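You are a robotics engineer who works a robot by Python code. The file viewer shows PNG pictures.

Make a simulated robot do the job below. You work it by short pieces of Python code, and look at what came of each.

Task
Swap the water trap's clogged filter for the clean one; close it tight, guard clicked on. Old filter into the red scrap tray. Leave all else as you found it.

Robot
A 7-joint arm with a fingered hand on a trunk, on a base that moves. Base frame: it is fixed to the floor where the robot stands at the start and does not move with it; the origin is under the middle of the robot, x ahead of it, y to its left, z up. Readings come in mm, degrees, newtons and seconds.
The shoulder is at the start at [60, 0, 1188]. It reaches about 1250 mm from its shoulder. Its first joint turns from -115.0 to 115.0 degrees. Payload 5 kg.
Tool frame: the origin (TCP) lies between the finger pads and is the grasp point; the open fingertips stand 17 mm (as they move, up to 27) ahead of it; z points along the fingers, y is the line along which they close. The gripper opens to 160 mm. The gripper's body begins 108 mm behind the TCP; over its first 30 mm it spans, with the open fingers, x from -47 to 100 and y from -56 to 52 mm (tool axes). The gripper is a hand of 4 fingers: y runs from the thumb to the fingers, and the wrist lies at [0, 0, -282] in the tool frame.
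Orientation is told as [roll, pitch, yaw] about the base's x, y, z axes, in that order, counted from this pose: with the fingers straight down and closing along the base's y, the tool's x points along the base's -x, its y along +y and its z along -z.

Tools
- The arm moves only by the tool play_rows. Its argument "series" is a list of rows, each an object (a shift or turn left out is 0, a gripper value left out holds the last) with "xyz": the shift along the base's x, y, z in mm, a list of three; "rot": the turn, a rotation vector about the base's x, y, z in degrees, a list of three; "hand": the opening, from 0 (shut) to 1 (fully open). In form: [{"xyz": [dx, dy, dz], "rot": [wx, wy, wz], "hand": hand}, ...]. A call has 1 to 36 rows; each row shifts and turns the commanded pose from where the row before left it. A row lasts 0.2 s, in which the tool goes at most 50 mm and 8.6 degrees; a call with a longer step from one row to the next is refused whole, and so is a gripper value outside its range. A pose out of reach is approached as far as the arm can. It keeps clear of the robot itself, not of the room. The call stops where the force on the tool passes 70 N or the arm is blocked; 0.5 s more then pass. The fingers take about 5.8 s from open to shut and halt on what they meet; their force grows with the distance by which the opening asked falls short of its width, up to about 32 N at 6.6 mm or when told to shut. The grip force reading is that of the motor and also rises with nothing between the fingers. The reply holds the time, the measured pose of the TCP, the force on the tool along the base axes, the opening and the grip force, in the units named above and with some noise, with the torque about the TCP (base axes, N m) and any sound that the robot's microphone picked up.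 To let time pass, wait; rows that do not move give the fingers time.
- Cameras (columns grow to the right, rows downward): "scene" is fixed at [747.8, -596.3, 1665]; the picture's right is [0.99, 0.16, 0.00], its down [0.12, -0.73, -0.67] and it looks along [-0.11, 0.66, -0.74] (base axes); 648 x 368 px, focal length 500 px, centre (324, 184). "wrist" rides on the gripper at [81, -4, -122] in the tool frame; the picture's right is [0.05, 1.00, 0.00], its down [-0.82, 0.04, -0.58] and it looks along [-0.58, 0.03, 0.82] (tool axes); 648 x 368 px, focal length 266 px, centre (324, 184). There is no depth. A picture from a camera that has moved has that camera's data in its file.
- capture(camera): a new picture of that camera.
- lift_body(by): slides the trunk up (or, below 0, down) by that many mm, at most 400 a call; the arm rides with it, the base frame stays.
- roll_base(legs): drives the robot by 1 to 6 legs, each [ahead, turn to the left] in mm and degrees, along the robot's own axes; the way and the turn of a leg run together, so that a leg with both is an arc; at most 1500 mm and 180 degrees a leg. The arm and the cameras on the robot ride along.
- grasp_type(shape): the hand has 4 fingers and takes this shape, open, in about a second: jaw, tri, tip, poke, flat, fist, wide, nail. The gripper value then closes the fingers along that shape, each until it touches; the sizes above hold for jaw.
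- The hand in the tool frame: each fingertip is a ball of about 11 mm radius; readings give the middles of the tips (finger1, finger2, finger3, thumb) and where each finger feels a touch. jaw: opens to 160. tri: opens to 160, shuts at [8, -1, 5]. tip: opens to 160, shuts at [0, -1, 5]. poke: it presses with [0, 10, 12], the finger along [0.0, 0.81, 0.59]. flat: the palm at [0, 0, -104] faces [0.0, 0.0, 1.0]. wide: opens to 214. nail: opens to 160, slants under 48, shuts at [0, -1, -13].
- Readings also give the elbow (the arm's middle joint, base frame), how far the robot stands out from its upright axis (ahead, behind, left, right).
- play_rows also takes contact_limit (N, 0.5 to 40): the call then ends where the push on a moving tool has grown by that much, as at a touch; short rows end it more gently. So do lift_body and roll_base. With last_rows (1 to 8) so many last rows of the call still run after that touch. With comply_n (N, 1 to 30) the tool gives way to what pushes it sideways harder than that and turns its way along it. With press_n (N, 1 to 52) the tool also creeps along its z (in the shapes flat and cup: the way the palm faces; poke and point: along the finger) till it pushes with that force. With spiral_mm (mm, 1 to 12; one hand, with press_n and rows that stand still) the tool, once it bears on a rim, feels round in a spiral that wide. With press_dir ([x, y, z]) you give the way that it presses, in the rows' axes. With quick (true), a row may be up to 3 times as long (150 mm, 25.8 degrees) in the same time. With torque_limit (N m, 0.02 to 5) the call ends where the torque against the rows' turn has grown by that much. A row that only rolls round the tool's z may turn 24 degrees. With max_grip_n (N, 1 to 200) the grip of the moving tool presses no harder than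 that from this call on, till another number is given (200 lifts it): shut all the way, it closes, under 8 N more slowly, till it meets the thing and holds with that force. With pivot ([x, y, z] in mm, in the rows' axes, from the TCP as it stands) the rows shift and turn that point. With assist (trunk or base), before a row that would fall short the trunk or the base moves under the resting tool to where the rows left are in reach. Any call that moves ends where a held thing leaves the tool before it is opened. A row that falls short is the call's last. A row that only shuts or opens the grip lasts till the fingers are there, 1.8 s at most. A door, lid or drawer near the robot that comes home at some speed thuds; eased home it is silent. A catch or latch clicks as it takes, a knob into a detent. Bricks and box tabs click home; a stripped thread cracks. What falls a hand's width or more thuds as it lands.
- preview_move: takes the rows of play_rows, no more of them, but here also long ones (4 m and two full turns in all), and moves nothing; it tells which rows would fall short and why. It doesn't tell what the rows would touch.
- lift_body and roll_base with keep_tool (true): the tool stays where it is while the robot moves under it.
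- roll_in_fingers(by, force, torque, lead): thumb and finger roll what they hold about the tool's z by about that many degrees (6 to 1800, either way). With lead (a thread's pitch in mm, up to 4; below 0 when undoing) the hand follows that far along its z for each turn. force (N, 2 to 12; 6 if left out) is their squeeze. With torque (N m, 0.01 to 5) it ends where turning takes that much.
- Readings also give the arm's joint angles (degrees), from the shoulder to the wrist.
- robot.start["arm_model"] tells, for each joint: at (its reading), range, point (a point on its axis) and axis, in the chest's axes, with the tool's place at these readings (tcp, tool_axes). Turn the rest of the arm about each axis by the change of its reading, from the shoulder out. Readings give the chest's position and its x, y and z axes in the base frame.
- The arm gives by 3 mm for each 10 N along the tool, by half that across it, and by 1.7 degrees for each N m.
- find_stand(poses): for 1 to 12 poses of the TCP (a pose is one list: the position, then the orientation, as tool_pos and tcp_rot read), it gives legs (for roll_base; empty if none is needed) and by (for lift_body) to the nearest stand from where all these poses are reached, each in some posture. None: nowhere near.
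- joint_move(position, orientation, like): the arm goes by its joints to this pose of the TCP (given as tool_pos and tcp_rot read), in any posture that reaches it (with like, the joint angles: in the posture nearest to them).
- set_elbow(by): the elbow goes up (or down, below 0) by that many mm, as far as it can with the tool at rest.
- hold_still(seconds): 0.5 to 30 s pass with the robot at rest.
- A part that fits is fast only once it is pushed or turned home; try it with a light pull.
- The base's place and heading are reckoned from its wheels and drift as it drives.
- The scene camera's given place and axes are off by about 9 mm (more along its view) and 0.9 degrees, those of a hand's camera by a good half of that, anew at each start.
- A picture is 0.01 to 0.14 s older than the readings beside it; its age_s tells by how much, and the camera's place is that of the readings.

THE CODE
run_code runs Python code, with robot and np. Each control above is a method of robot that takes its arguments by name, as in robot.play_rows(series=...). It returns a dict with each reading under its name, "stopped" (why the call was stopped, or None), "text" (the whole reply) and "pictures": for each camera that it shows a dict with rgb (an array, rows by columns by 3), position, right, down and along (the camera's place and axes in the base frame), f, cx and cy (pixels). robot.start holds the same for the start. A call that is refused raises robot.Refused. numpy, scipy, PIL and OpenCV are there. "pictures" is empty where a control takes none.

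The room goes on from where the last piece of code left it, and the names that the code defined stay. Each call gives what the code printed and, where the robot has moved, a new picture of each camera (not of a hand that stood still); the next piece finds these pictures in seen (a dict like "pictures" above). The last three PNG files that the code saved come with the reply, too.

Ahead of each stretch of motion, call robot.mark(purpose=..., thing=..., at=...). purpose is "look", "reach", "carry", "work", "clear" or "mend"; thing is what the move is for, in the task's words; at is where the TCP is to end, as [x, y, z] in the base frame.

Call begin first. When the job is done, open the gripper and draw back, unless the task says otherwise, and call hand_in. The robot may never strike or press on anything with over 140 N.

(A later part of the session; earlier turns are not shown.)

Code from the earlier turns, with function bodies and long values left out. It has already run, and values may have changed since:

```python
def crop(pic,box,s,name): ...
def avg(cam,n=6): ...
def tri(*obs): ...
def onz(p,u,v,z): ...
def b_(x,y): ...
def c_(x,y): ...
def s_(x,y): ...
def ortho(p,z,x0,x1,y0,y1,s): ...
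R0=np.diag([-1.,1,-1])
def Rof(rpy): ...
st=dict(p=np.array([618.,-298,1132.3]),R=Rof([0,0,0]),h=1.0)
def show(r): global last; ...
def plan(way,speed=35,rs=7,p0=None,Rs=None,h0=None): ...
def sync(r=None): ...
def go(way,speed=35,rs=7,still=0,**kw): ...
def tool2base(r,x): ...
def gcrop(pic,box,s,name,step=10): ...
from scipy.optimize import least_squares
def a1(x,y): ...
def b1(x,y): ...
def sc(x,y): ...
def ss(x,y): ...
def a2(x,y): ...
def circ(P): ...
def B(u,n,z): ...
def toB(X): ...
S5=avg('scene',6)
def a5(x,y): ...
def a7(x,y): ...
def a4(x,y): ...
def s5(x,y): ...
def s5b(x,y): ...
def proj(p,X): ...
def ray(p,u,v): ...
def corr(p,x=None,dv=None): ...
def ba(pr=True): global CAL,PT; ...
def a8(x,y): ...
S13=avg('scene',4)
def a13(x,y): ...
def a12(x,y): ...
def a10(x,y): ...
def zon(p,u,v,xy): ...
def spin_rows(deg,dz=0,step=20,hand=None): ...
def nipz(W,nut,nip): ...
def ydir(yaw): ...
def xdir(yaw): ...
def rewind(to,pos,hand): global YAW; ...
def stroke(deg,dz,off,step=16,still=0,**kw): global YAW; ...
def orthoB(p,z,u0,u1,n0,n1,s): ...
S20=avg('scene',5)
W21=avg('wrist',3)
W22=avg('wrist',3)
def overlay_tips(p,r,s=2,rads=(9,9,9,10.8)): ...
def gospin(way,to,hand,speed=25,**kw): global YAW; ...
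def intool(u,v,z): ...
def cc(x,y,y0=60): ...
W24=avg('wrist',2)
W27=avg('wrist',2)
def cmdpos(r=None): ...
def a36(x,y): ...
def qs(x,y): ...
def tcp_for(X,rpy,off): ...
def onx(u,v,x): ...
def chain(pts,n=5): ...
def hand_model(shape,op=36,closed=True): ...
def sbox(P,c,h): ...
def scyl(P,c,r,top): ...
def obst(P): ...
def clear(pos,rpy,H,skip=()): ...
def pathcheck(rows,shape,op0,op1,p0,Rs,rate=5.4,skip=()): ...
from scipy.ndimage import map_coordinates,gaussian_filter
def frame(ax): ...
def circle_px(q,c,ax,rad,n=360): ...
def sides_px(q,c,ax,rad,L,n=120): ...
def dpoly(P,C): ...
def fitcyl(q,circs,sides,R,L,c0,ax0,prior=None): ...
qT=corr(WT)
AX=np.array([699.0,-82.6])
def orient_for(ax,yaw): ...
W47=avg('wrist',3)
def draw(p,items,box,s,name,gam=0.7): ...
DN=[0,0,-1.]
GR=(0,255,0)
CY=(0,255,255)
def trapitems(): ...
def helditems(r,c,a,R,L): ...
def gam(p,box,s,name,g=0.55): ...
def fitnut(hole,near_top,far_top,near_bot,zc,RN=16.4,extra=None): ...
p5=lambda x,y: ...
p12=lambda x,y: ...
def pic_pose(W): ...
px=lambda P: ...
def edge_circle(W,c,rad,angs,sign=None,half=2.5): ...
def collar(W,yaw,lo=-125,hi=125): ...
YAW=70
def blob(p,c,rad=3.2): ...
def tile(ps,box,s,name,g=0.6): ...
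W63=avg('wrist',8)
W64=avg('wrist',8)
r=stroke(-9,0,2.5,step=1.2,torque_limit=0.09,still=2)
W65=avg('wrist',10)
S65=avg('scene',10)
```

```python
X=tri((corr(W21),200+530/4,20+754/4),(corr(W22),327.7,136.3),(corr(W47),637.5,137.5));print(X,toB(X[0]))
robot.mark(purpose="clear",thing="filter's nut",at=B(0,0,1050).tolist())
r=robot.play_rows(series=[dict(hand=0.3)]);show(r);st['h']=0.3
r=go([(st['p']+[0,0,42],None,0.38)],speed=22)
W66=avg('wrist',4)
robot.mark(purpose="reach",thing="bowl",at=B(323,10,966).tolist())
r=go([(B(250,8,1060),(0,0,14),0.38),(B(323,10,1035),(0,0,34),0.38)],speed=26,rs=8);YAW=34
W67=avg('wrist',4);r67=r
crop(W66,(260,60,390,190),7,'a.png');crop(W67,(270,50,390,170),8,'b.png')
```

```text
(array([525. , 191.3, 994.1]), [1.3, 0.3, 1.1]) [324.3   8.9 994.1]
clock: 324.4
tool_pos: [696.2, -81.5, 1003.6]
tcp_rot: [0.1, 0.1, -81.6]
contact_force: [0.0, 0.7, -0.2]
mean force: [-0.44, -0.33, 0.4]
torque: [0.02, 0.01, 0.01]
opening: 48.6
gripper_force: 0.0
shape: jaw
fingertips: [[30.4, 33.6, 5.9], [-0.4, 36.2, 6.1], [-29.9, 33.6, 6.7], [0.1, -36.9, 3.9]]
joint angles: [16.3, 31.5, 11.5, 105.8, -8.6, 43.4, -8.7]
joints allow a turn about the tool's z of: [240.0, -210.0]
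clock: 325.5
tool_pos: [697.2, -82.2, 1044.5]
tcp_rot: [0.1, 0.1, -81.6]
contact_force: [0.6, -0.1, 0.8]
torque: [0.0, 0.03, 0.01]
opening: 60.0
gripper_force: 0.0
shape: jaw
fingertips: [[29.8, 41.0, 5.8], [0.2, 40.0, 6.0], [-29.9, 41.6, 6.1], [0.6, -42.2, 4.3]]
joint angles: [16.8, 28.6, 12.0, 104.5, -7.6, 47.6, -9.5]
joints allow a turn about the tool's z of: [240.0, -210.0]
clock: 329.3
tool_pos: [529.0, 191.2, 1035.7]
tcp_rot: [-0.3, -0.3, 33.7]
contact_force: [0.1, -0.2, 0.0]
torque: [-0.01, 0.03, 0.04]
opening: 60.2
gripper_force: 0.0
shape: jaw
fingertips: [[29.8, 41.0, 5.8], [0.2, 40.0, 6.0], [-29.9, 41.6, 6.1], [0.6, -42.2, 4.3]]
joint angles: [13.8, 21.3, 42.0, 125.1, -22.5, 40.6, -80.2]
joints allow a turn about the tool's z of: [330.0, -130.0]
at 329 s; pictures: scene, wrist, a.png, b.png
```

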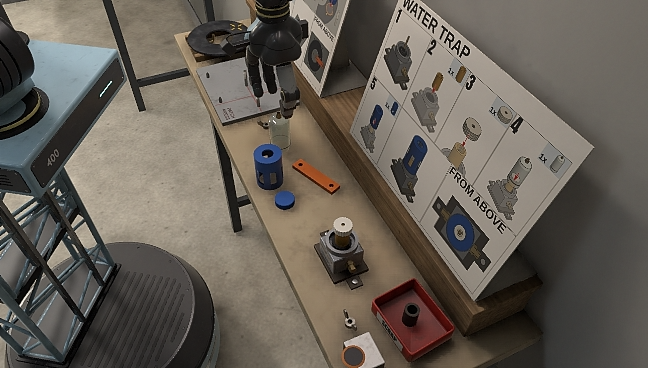

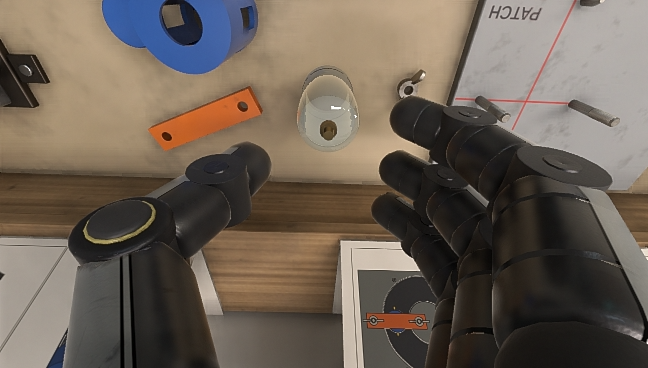

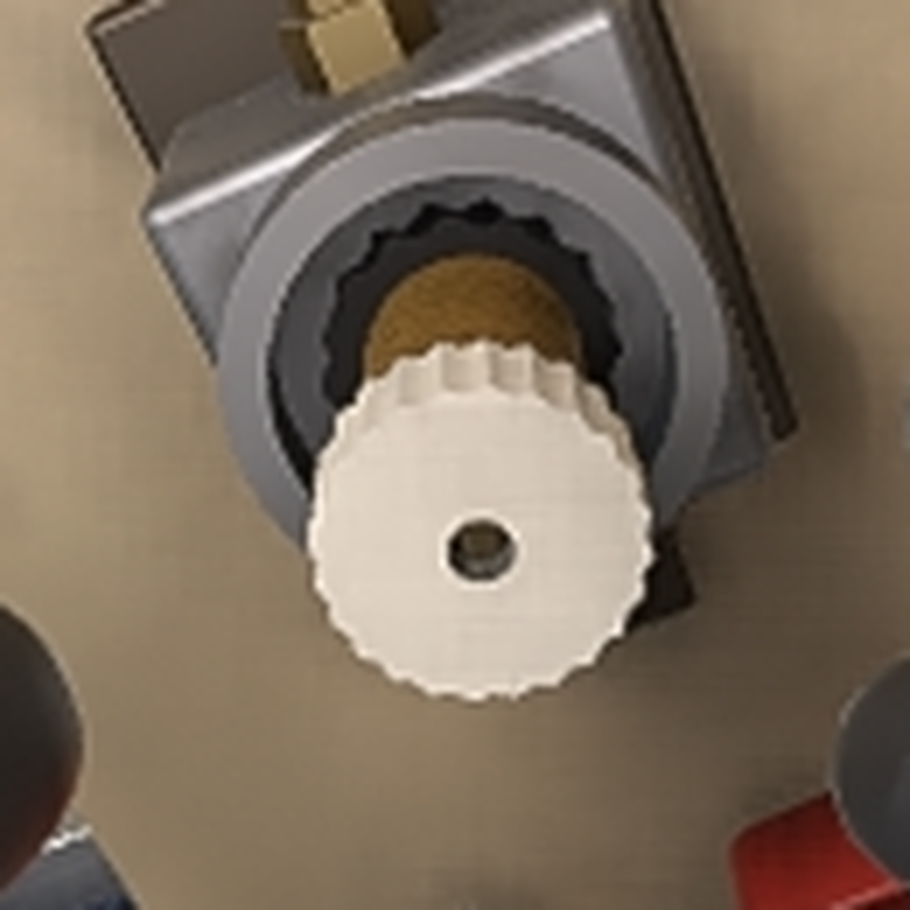

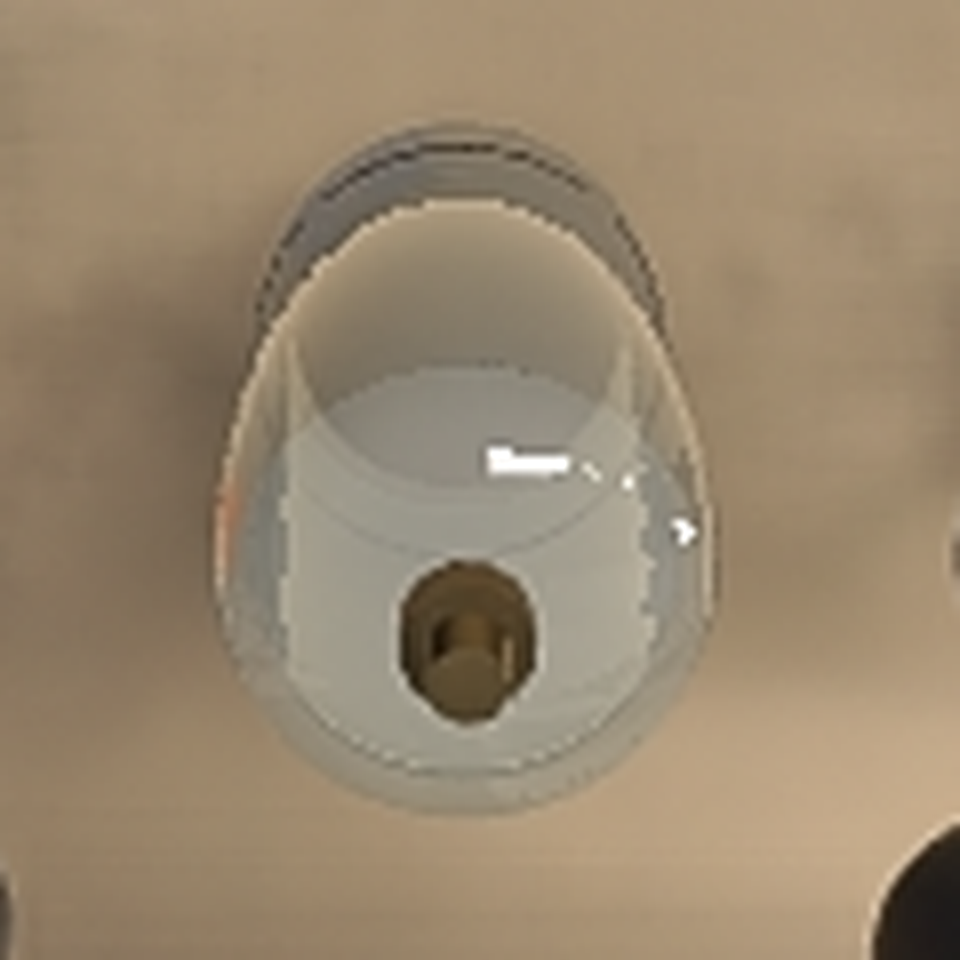

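```python
X=onz(corr(W67),270+469/8,50+686/8,995);print(X,toB(X))
st['R']=Rof([-0.2,-0.15,33.75])
BG=np.r_[0.6*X[:2]+0.4*np.array([525.0,191.3]),965]-2.6*ydir(34)
r=go([(BG+[0,0,35],(0,0,34),0.37),(BG,None,0.37,10)],speed=16)
W68=avg('wrist',5);r68=r
gam(W68,(265,80,395,225),7,'a.png',0.9)
```

```text
[525.1 191.3 995. ] [324.2   8.9 995. ]
clock: 331.4
tool_pos: [526.1, 190.1, 965.7]
tcp_rot: [0.3, 0.0, 34.3]
contact_force: [-0.7, 0.3, -0.2]
torque: [0.01, -0.01, -0.02]
opening: 59.7
gripper_force: 0.0
shape: jaw
fingertips: [[30.3, 40.3, 6.1], [0.2, 40.0, 6.0], [-29.5, 40.3, 6.6], [0.6, -42.2, 4.3]]
joint angles: [9.5, 28.4, 37.1, 126.8, -30.5, 33.7, -73.9]
joints allow a turn about the tool's z of: [330.0, -130.0]
at 331 s; pictures: scene, wrist, a.png
```

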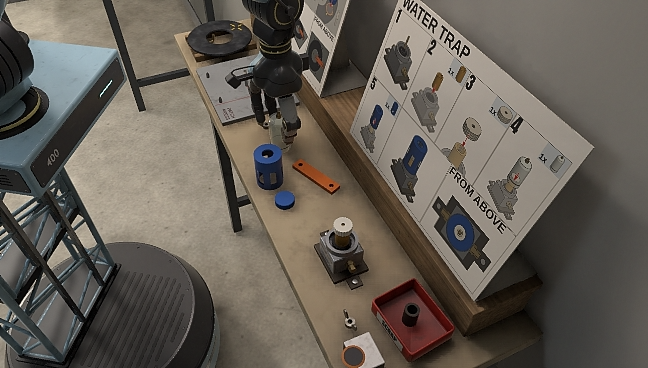

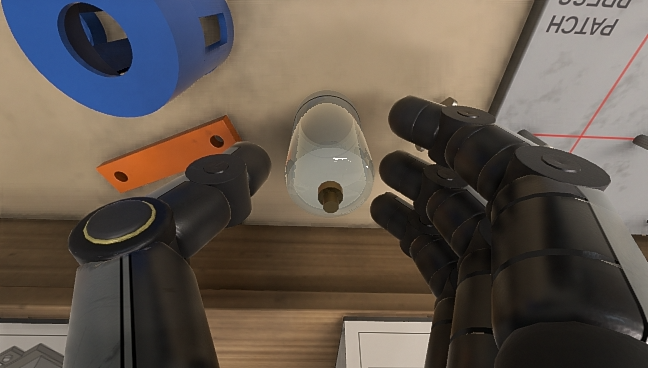

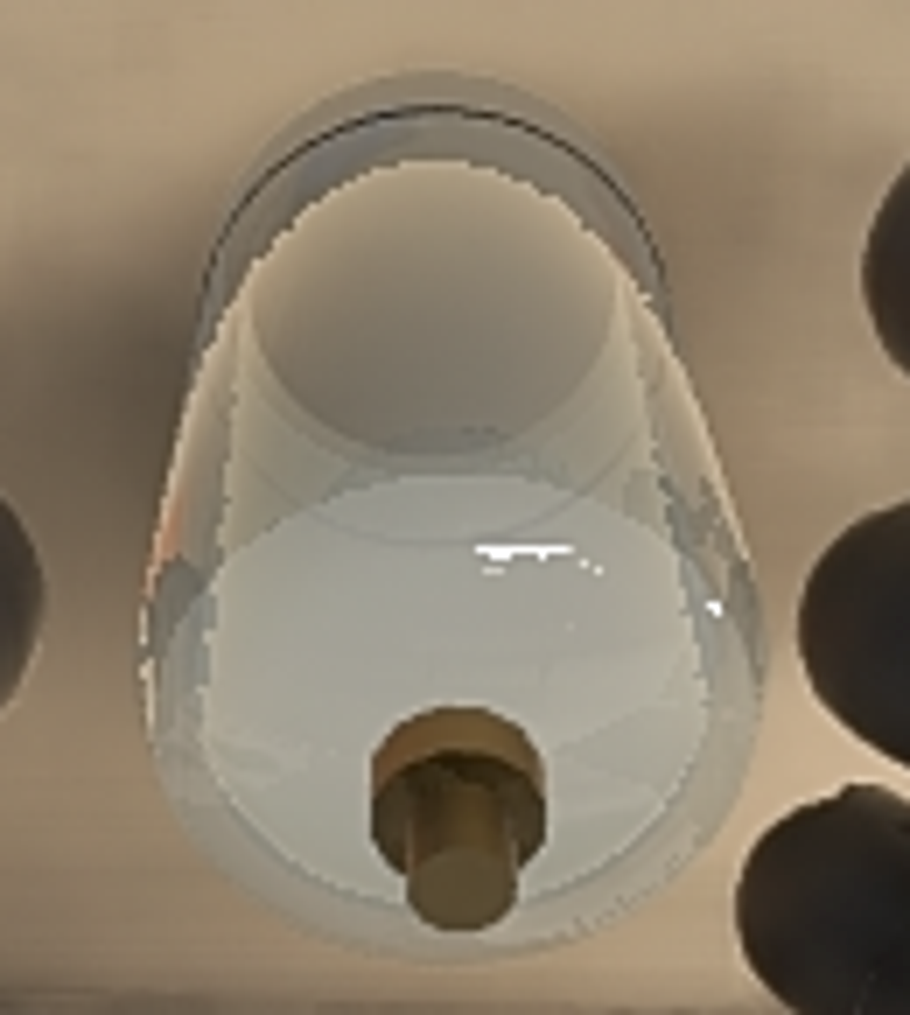

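```python
print(intool(331,207.1,-29.5))
r=robot.play_rows(series=[dict(hand=0.17)],max_grip_n=14);show(r);st['h']=0.17
assert r['gripper_force']>6
robot.mark(purpose="carry",thing="bowl",at=B(0,0,1021).tolist())
r=go([(BG+[0,0,15],None,0.17,8),(B(312,10,1040),None,0.17),(B(230,8,1090),(0,0,44),0.17),(B(30,0,1095),(0,0,66),0.17),(B(0,0,1086)-3*ydir(70),(0,0,70),0.17,12)],speed=24);YAW=70
W69=avg('wrist',6);S69=avg('scene',6);r69=r
gam(W69,(265,55,395,225),7,'a.png',0.9);crop(S69,(300,160,400,285),8,'b.png')
```

```text
[  0.1   2.4 -29.5]
clock: 332.9
tool_pos: [526.1, 190.1, 966.1]
tcp_rot: [0.3, 0.0, 34.3]
contact_force: [-0.2, 0.3, 2.0]
mean force: [0.07, -0.32, 0.52]
torque: [0.0, 0.02, 0.0]
opening: 34.1
gripper_force: 13.9
shape: jaw
fingertips: [[30.5, 19.7, 5.2], [0.4, 32.9, 7.0], [-29.5, 18.8, 4.9], [0.3, -29.5, 3.3]]
touch: [-, [0.2, 25.7, 7.1], -, [-0.1, -18.6, 3.4]]
joint angles: [9.6, 28.4, 37.1, 126.8, -30.5, 33.7, -74.0]
joints allow a turn about the tool's z of: [330.0, -130.0]
clock: 337.5
tool_pos: [700.9, -83.6, 1087.2]
tcp_rot: [0.1, -0.2, 70.0]
contact_force: [0.2, -1.0, -0.6]
torque: [0.01, 0.01, 0.02]
opening: 31.2
gripper_force: 14.1
shape: jaw
fingertips: [[29.7, 18.3, 3.8], [0.4, 32.9, 7.0], [-30.1, 18.0, 3.3], [-0.8, -28.9, 3.8]]
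touch: [[22.0, 14.4, 4.0], [0.1, 25.9, 7.4], -, [-0.5, -19.5, 4.1]]
joint angles: [42.2, 33.5, 46.9, 102.2, -28.5, 56.8, -143.9]
joints allow a turn about the tool's z of: [360.0, -50.0]
at 338 s; pictures: scene, wrist, a.png, b.png
```

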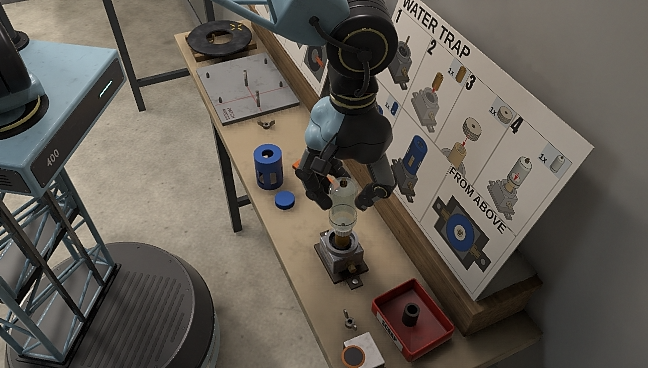

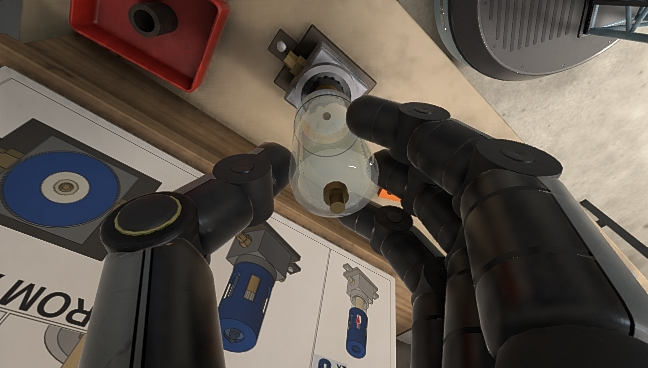

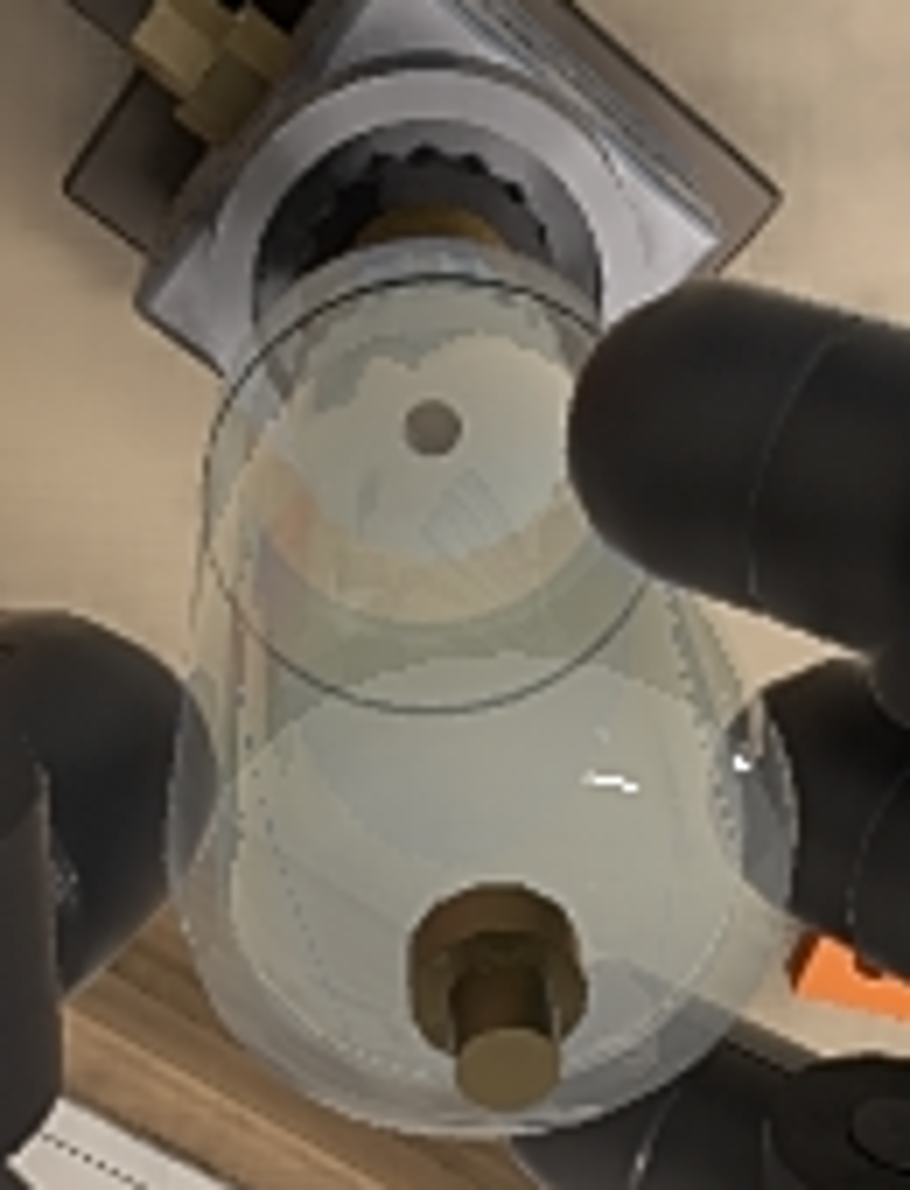

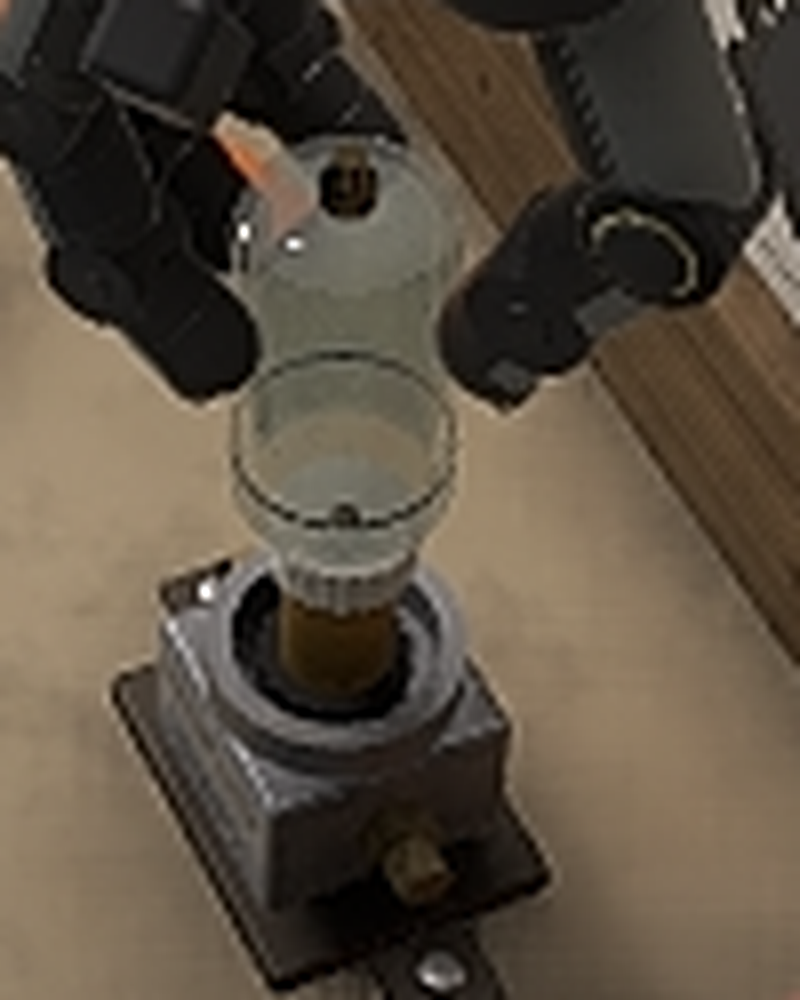

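```python
def ring_tool(W,c0,z=55,rad=22.8):
    g=gaussian_filter(W['rgb'].astype(float).mean(-1),0.4);pts=[]
    for a in np.radians(np.arange(0,360,3)):
        rr=np.linspace(rad-2.2,rad+2.2,45);X=np.c_[c0[0]+rr*np.cos(a),c0[1]+rr*np.sin(a),np.full(45,z)]
        uv=proj(qT,X)-0.5;v=map_coordinates(g,[uv[:,1],uv[:,0]],order=3)
        s=np.minimum(v[:-20],v[20:])-v[10:-10];i=s.argmax()
        if s[i]>5 and 0<i<24:pts.append(X[i+10,:2])
    P=np.array(pts);s=least_squares(lambda x:np.linalg.norm(P-x[:2],axis=1)-x[2],[*c0,rad],loss='soft_l1',f_scale=0.15)
    return s.x.round(2),len(P),np.median(np.abs(s.fun)).round(2)
def nip_tool(u,v):return intool(u,v,-29.5)
a=ring_tool(W68,(0,2.4));b=ring_tool(W69,(0.5,3));print(a,b,nip_tool(265+462/7,80+890/7),nip_tool(265+508/7,55+1069/7))
bc=np.r_[b[0][:2],55];bn=nip_tool(265+508/7,55+1069/7)
bax=(bc-bn)/np.linalg.norm(bc-bn);print(bax,(np.r_[a[0][:2],55]-nip_tool(265+462/7,80+890/7))/84.5)
bb=bc+10*bax
RB=orient_for(bax,70);BI=tcp_for([*AX,961.5],RB,bb);print(RB,BI)
p,T=pic_pose(W69);print('mouth',p+T@bb,'nut',onz(corr(W69),265+433/7,55+428/7,1005))
r=go([(BI+[0,0,52],RB,0.17,3),(BI+[0,0,5],RB,0.17,5)],contact_limit=3)
W70=avg('wrist',6);S70=avg('scene',6);r70=r
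p,T=pic_pose(W70);print('mouth',p+T@bb,'collar',edge_circle(W70,[*AX,961.5],29.1,250+np.arange(-40,110,3),half=2),ring_tool(W70,bc[:2]))
gam(W70,(265,55,395,225),7,'a.png',0.9);crop(S70,(300,180,400,285),8,'b.png')
```

```text
(array([ 0.38,  2.12, 23.38]), 71, np.float64(0.08)) (array([ 1.24,  1.9 , 23.36]), 59, np.float64(0.08)) [  0.1   2.4 -29.5] [ -0.1   5.4 -29.5]
[ 0.01584241 -0.04137944  0.9990179 ] [ 0.00331361 -0.00331361  1.        ]
(2.371842189784308, -0.907741433257045, 70) [ 703.04949205  -83.67961267 1026.38700803]
mouth [ 700.54987403  -84.52953407 1022.21647325] nut [ 700.6  -82.1 1005. ]
clock: 340.7
tool_pos: [702.6, -84.0, 1031.5]
tcp_rot: [2.4, -0.8, 70.1]
contact_force: [0.3, -0.3, -0.6]
torque: [0.0, 0.0, 0.03]
opening: 30.4
gripper_force: 14.2
shape: jaw
fingertips: [[29.7, 18.9, 5.1], [0.4, 32.9, 7.0], [-30.1, 18.0, 3.3], [-0.8, -28.9, 3.8]]
touch: [[21.8, 14.1, 4.7], [-0.5, 25.7, 6.3], -, [0.6, -18.7, 4.8]]
joint angles: [41.0, 38.9, 45.6, 102.1, -31.0, 55.1, -142.5]
joints allow a turn about the tool's z of: [360.0, -50.0]
mouth [700.85601676 -82.02432487 967.36901034] collar (array([698.44, -78.76,  32.08]), 44, np.float64(0.44)) (array([ 0.04,  2.15, 23.38]), 53, np.float64(0.09))
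at 341 s; pictures: scene, wrist, a.png, b.png
```

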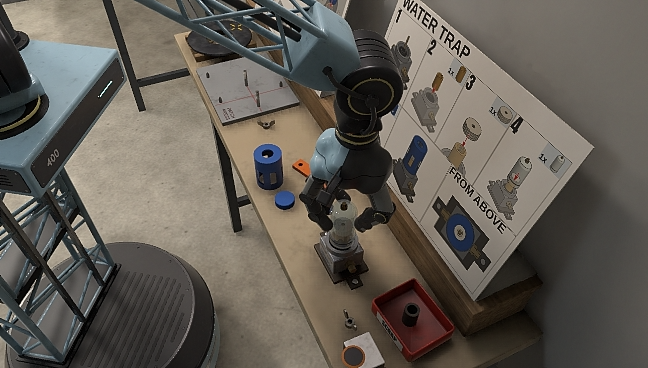

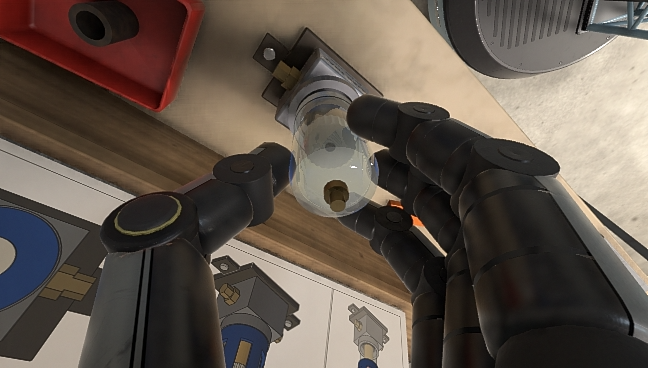

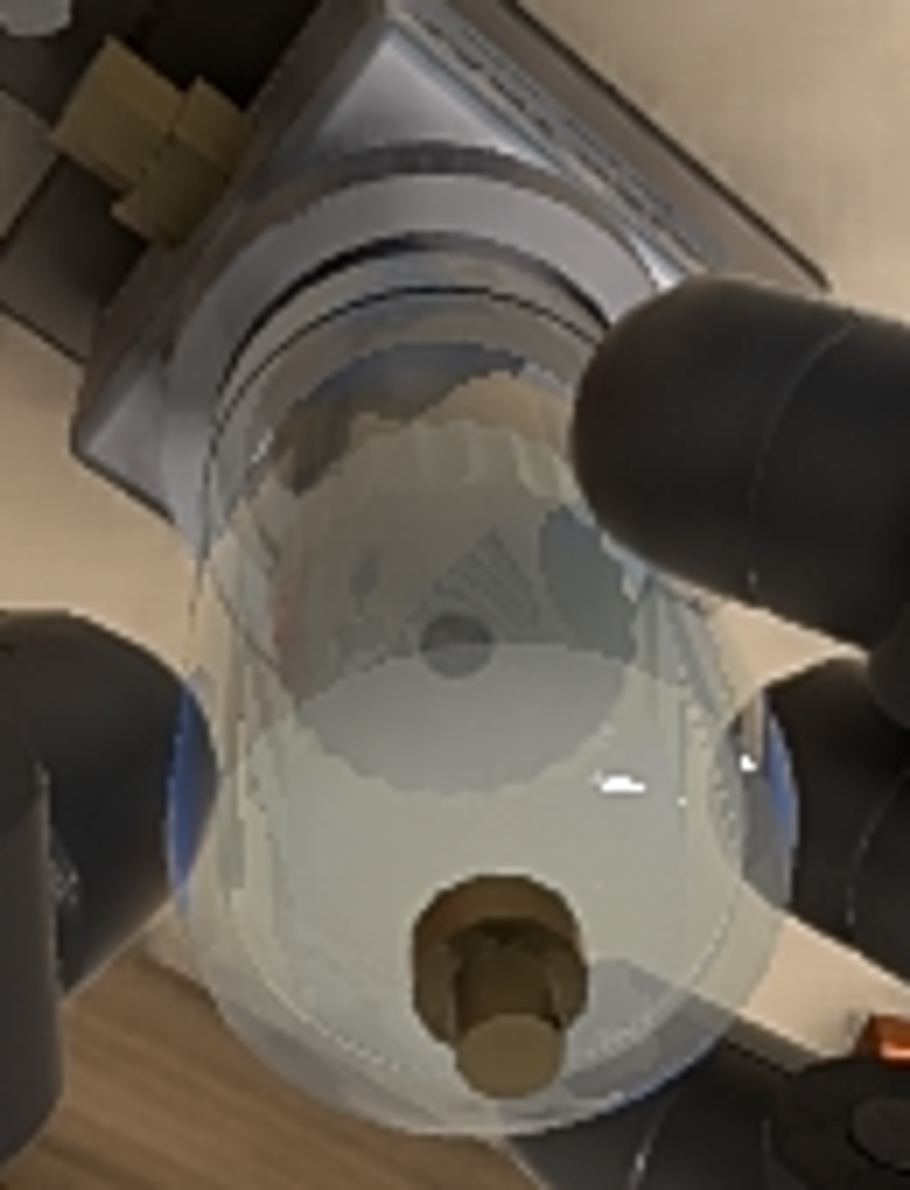

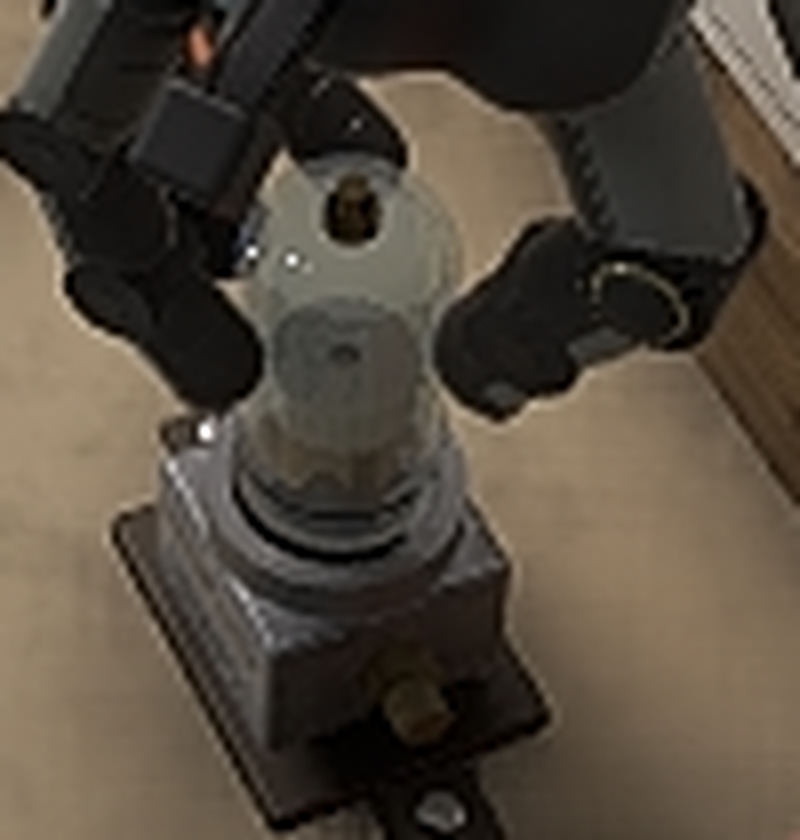

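```python
bc=np.array([0.04,2.15,55]);bn=nip_tool(265+510/7,55+1057/7);bax=(bc-bn)/np.linalg.norm(bc-bn);bb=bc+10*bax;print(bax)
p,T=pic_pose(W70);q=corr(W70)
nutp=onz(q,265+456/7,55+646/7,1004.7);print('mouth',p+T@bb,'nut',nutp)
px=lambda P:np.array([(265+x/7,55+y/7) for x,y in P])
E=np.array([onz(q,u,v,961.5) for u,v in px([(160,410),(178,335),(240,245),(330,190),(430,171),(530,186),(620,235)])])
s=least_squares(lambda c:np.linalg.norm(E[:,:2]-c,axis=1)-29.1,AX);print(s.x,s.fun.round(2))
E=np.array([onz(q,u,v,961.5) for u,v in px([(250,325),(300,270),(360,241),(430,231),(500,242),(560,270)])])
s2=least_squares(lambda c:np.linalg.norm(E[:,:2]-c,axis=1)-23.35,AX);print(s2.x,s2.fun.round(2))
err=(s.x+s2.x+nutp[:2])/3-(p+T@bb)[:2];print('err',err)
mouth_cmd=st['p']+st['R'].as_matrix()@R0@bb
RB=orient_for(bax,70);B1=tcp_for(mouth_cmd+np.r_[err,-2.5],RB,bb);print(RB,B1)
if np.linalg.norm(err)<3:
    r=go([(B1,RB,0.17,1.2),(B1+[0,0,-12],RB,0.17,1.2)],contact_limit=3)
    W71=avg('wrist',6);S71=avg('scene',6);r71=r
    p,T=pic_pose(W71);print('mouth',p+T@bb,ring_tool(W71,bc[:2]))
    gam(W71,(265,55,395,225),7,'a.png',0.9);crop(S71,(300,180,400,285),8,'b.png')
```

```text
[-0.01016947 -0.03843113  0.9992095 ]
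mouth [701.09326671 -80.55712315 967.40207107] nut [ 700.7  -81.4 1004.7]
[700.46497351 -81.75018342] [ 0.07  0.1   0.1  -0.1  -0.21 -0.08  0.33]
[700.81083691 -81.63848019] [-0.16  0.18  0.11 -0.11 -0.13  0.08]
err [-0.43466324 -1.03909806]
(2.202598161759486, 0.5826777253225387, 70) [ 703.01187364  -83.06758915 1028.90627141]
clock: 342.8
tool_pos: [704.4, -82.3, 1026.1]
tcp_rot: [2.1, 0.6, 69.9]
contact_force: [-0.4, 0.1, 1.3]
torque: [0.01, 0.0, -0.01]
opening: 31.0
gripper_force: 13.9
shape: jaw
fingertips: [[29.2, 18.2, 5.4], [0.4, 32.9, 7.0], [-30.1, 18.0, 3.3], [-0.8, -28.9, 3.8]]
touch: [[22.9, 13.3, 5.3], [0.3, 24.5, 7.2], -, [0.5, -19.0, 3.5]]
joint angles: [39.6, 38.9, 44.5, 102.2, -32.3, 55.0, -141.1]
joints allow a turn about the tool's z of: [360.0, -50.0]
stopped in row 8: the force on the tool changed by as much as was asked; the commanded pose now lies on the row's line, as far along as the tool got
mouth [700.21253425 -82.64581776 961.54275259] (array([ 0.33,  2.19, 23.45]), 53, np.float64(0.11))
at 343 s; pictures: scene, wrist, a.png, b.png
```

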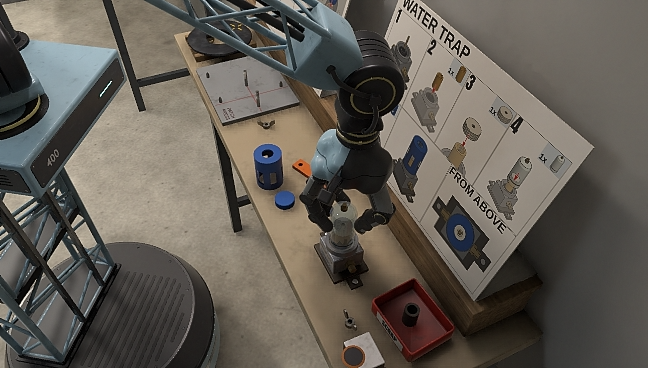

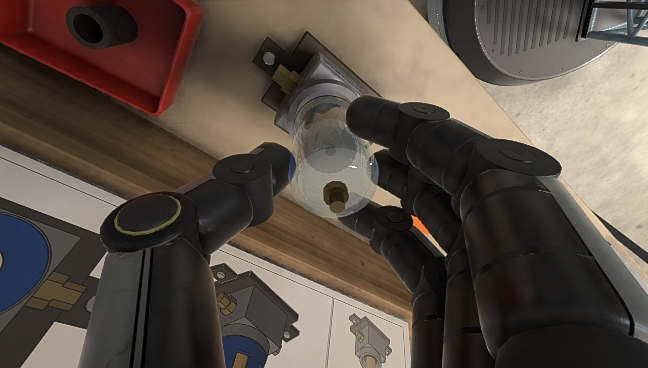

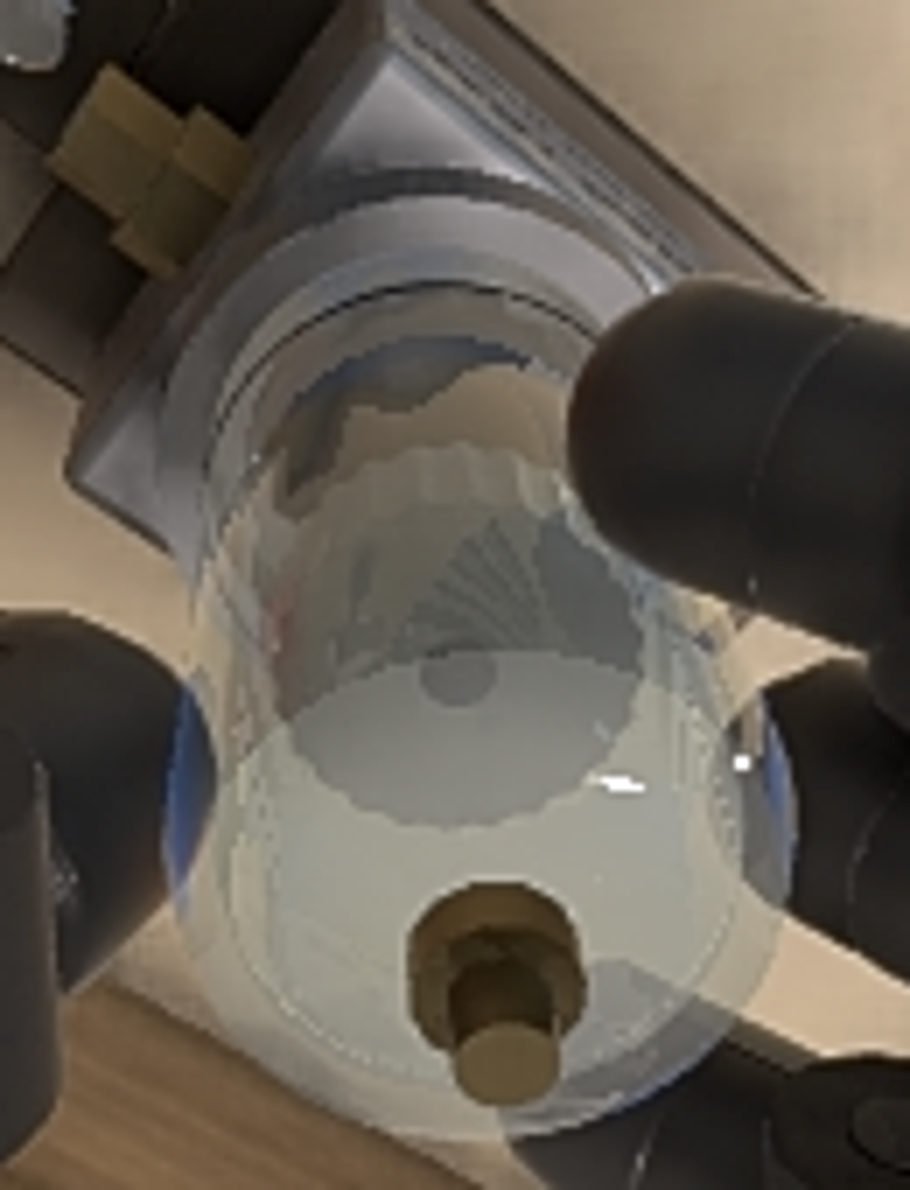

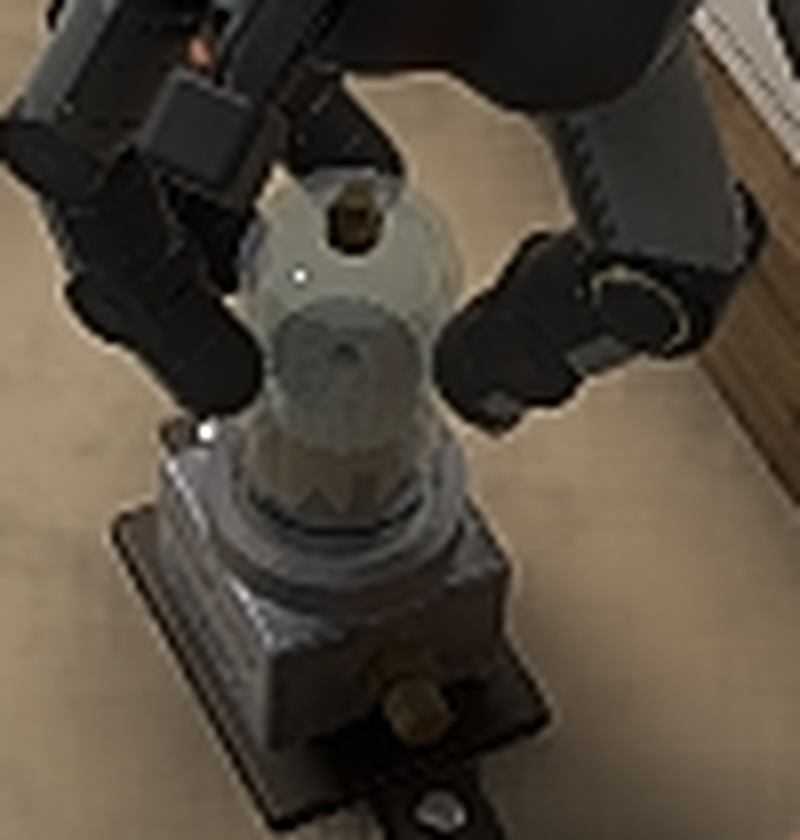

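```python
W71=avg('wrist',12)
bc=np.r_[ring_tool(W71,bc[:2])[0][:2],55];bn=nip_tool(265+507/7,55+1064/7);bax=(bc-bn)/np.linalg.norm(bc-bn);bb=bc+10*bax
p,T=pic_pose(W71);q=corr(W71)
nutp=onz(q,265+458/7,55+675/7,1004.7);print('mouth',p+T@bb,'axis',T@bax,'nut',nutp)
E=np.array([onz(q,u,v,961.5) for u,v in px([(154,440),(175,355),(240,268),(330,213),(430,193),(530,208),(620,257)])])
s=least_squares(lambda c:np.linalg.norm(E[:,:2]-c,axis=1)-29.1,AX);print(s.x,s.fun.round(2))
draw(W71,[([*s.x,961.5],DN,29.1,GR),([*s.x,961.5],DN,23.35,GR),(p+T@bb,T@bax,23,CY)],(280,72,365,142),14,'a.png',0.8)
```

```text
mouth [700.02414087 -82.99781111 961.54726281] axis [-0.00458375 -0.00808445 -0.99995681] nut [ 700.1  -82.8 1004.7]
[700.08178831 -83.2004066 ] [ 0.03  0.19 -0.02 -0.17 -0.06 -0.01  0.2 ]
at 343 s; pictures: a.png
```

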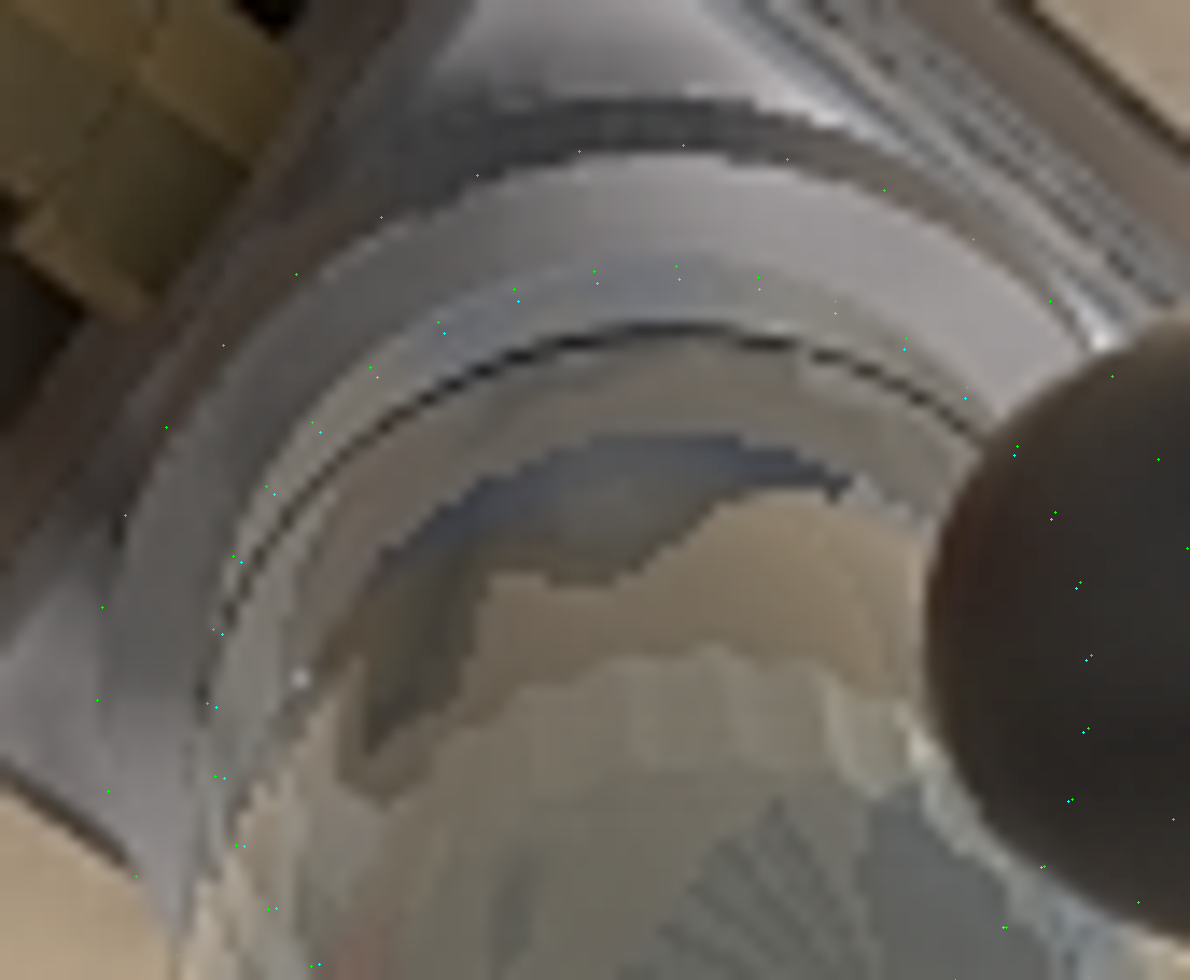

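```python
print(intool(265+435/7,80+70/7,65))
st['R']=Rof(RB);st['p']=np.r_[B1[:2],cmdpos()[2]];print(st['p'])
sh=-1.3*xdir(70)
r=go([(st['p']+sh*0.3+[0,0,1.5],None,0.17,1.5),(st['p']+sh+[0,0,1.5],None,0.17,0.9)],still=1)
W72=avg('wrist',8)
tile([W71,W72],(280,72,365,142),9,'a.png',0.8)
r=go([(st['p']+[0,0,-10],None,0.17,1.2)],contact_limit=3)
W73=avg('wrist',8);p,T=pic_pose(W73);print('mouth',p+T@bb)
tile([W72,W73],(280,72,365,142),9,'b.png',0.8)
```

```text
[24.6  0.8 65. ]
[ 703.01187364  -83.06758915 1025.9882185 ]
clock: 343.9
tool_pos: [705.7, -81.5, 1028.5]
tcp_rot: [2.1, 0.6, 69.9]
contact_force: [0.4, 0.3, -0.4]
torque: [0.02, -0.03, -0.01]
opening: 31.0
gripper_force: 13.4
shape: jaw
fingertips: [[29.2, 18.2, 5.4], [0.4, 32.9, 7.0], [-30.1, 18.0, 3.3], [-0.8, -28.9, 3.8]]
touch: [[22.6, 13.1, 4.6], [-0.2, 25.0, 7.3], -, [-0.1, -18.1, 4.5]]
joint angles: [39.4, 38.9, 44.5, 102.0, -32.2, 55.2, -141.1]
joints allow a turn about the tool's z of: [360.0, -50.0]
clock: 346.5
tool_pos: [703.3, -82.0, 1018.6]
tcp_rot: [2.1, 0.6, 69.8]
contact_force: [-0.7, 1.1, -1.6]
torque: [0.0, 0.01, -0.01]
opening: 31.0
gripper_force: 14.4
shape: jaw
fingertips: [[29.2, 18.2, 5.4], [0.4, 32.9, 7.0], [-30.1, 18.0, 3.3], [-0.8, -28.9, 3.8]]
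touch: [[21.6, 12.9, 4.1], [0.0, 25.0, 7.3], -, [0.1, -18.5, 4.1]]
joint angles: [39.2, 39.3, 44.1, 102.4, -32.7, 54.4, -140.7]
joints allow a turn about the tool's z of: [360.0, -50.0]
stopped in row 10: the force on the tool changed by as much as was asked; the commanded pose now lies on the row's line, as far along as the tool got
mouth [699.28393047 -81.44694282 954.50833884]
at 346 s; pictures: scene, wrist, a.png, b.png
```

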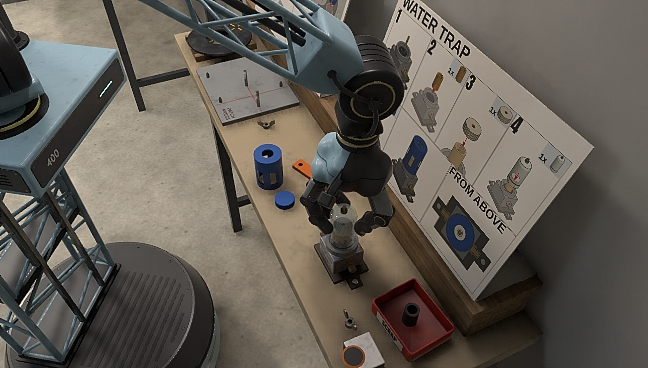

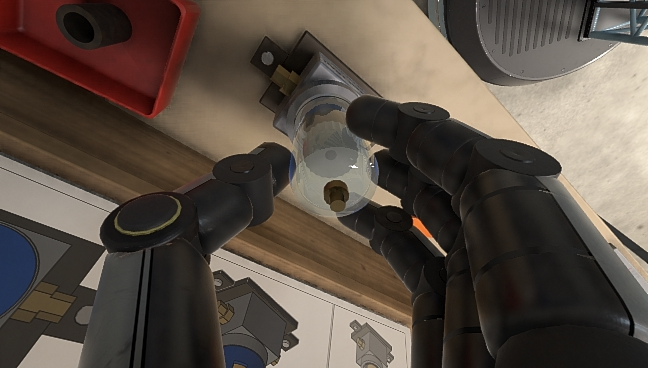

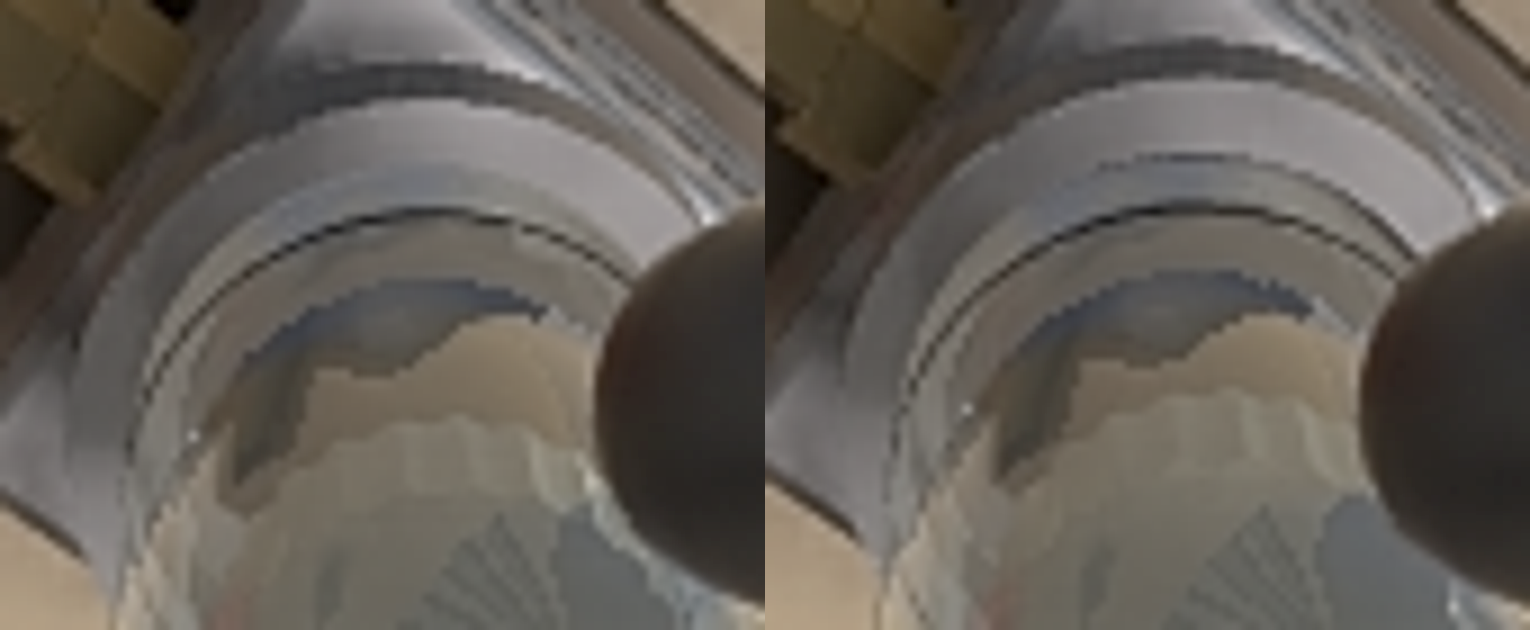

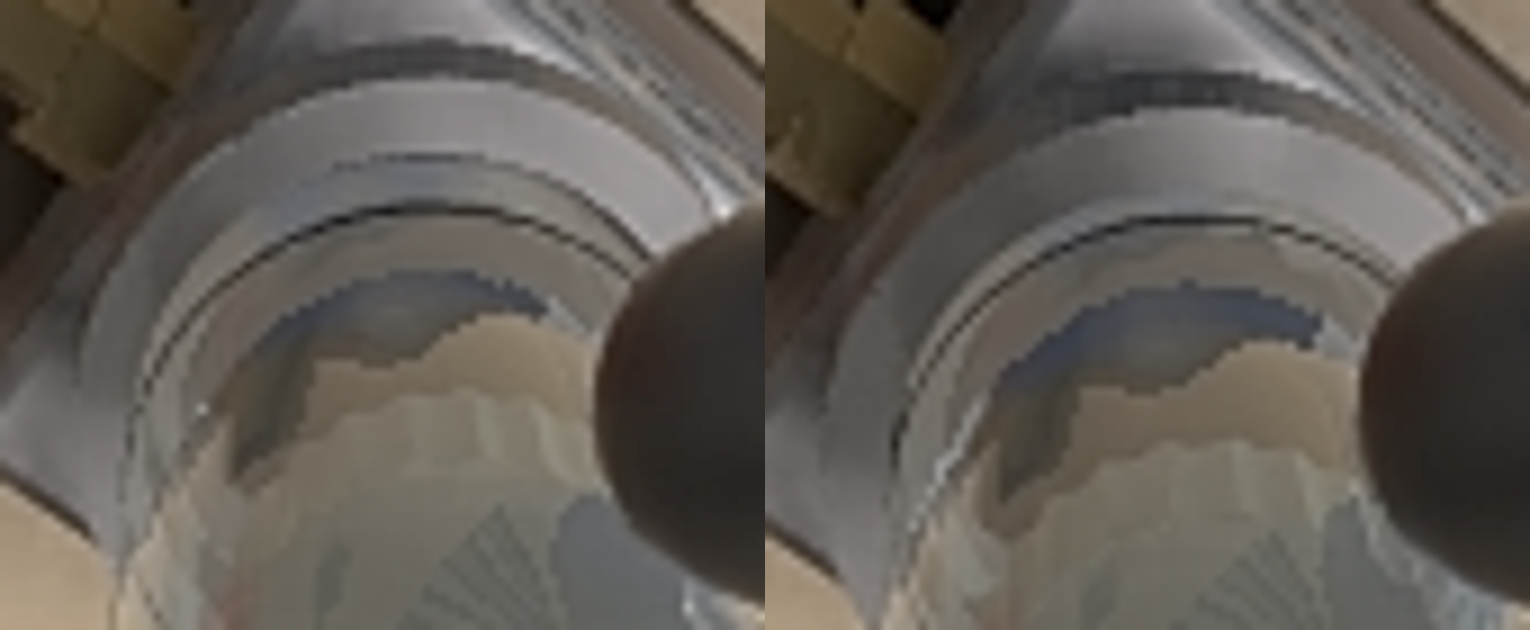

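```python
W73=avg('wrist',10)
gam(W73,(300,135,370,225),12,'a.png',0.9)
from scipy.ndimage import gaussian_filter
S73=avg('scene',10);tile([S5,S13,S73],(322,195,368,260),11,'b.png',0.8)
print(ring_tool(W73,bc[:2]))
```

```text
(array([ 0.04,  2.3 , 23.47]), 56, np.float64(0.16))
at 346 s; pictures: a.png, b.png
```

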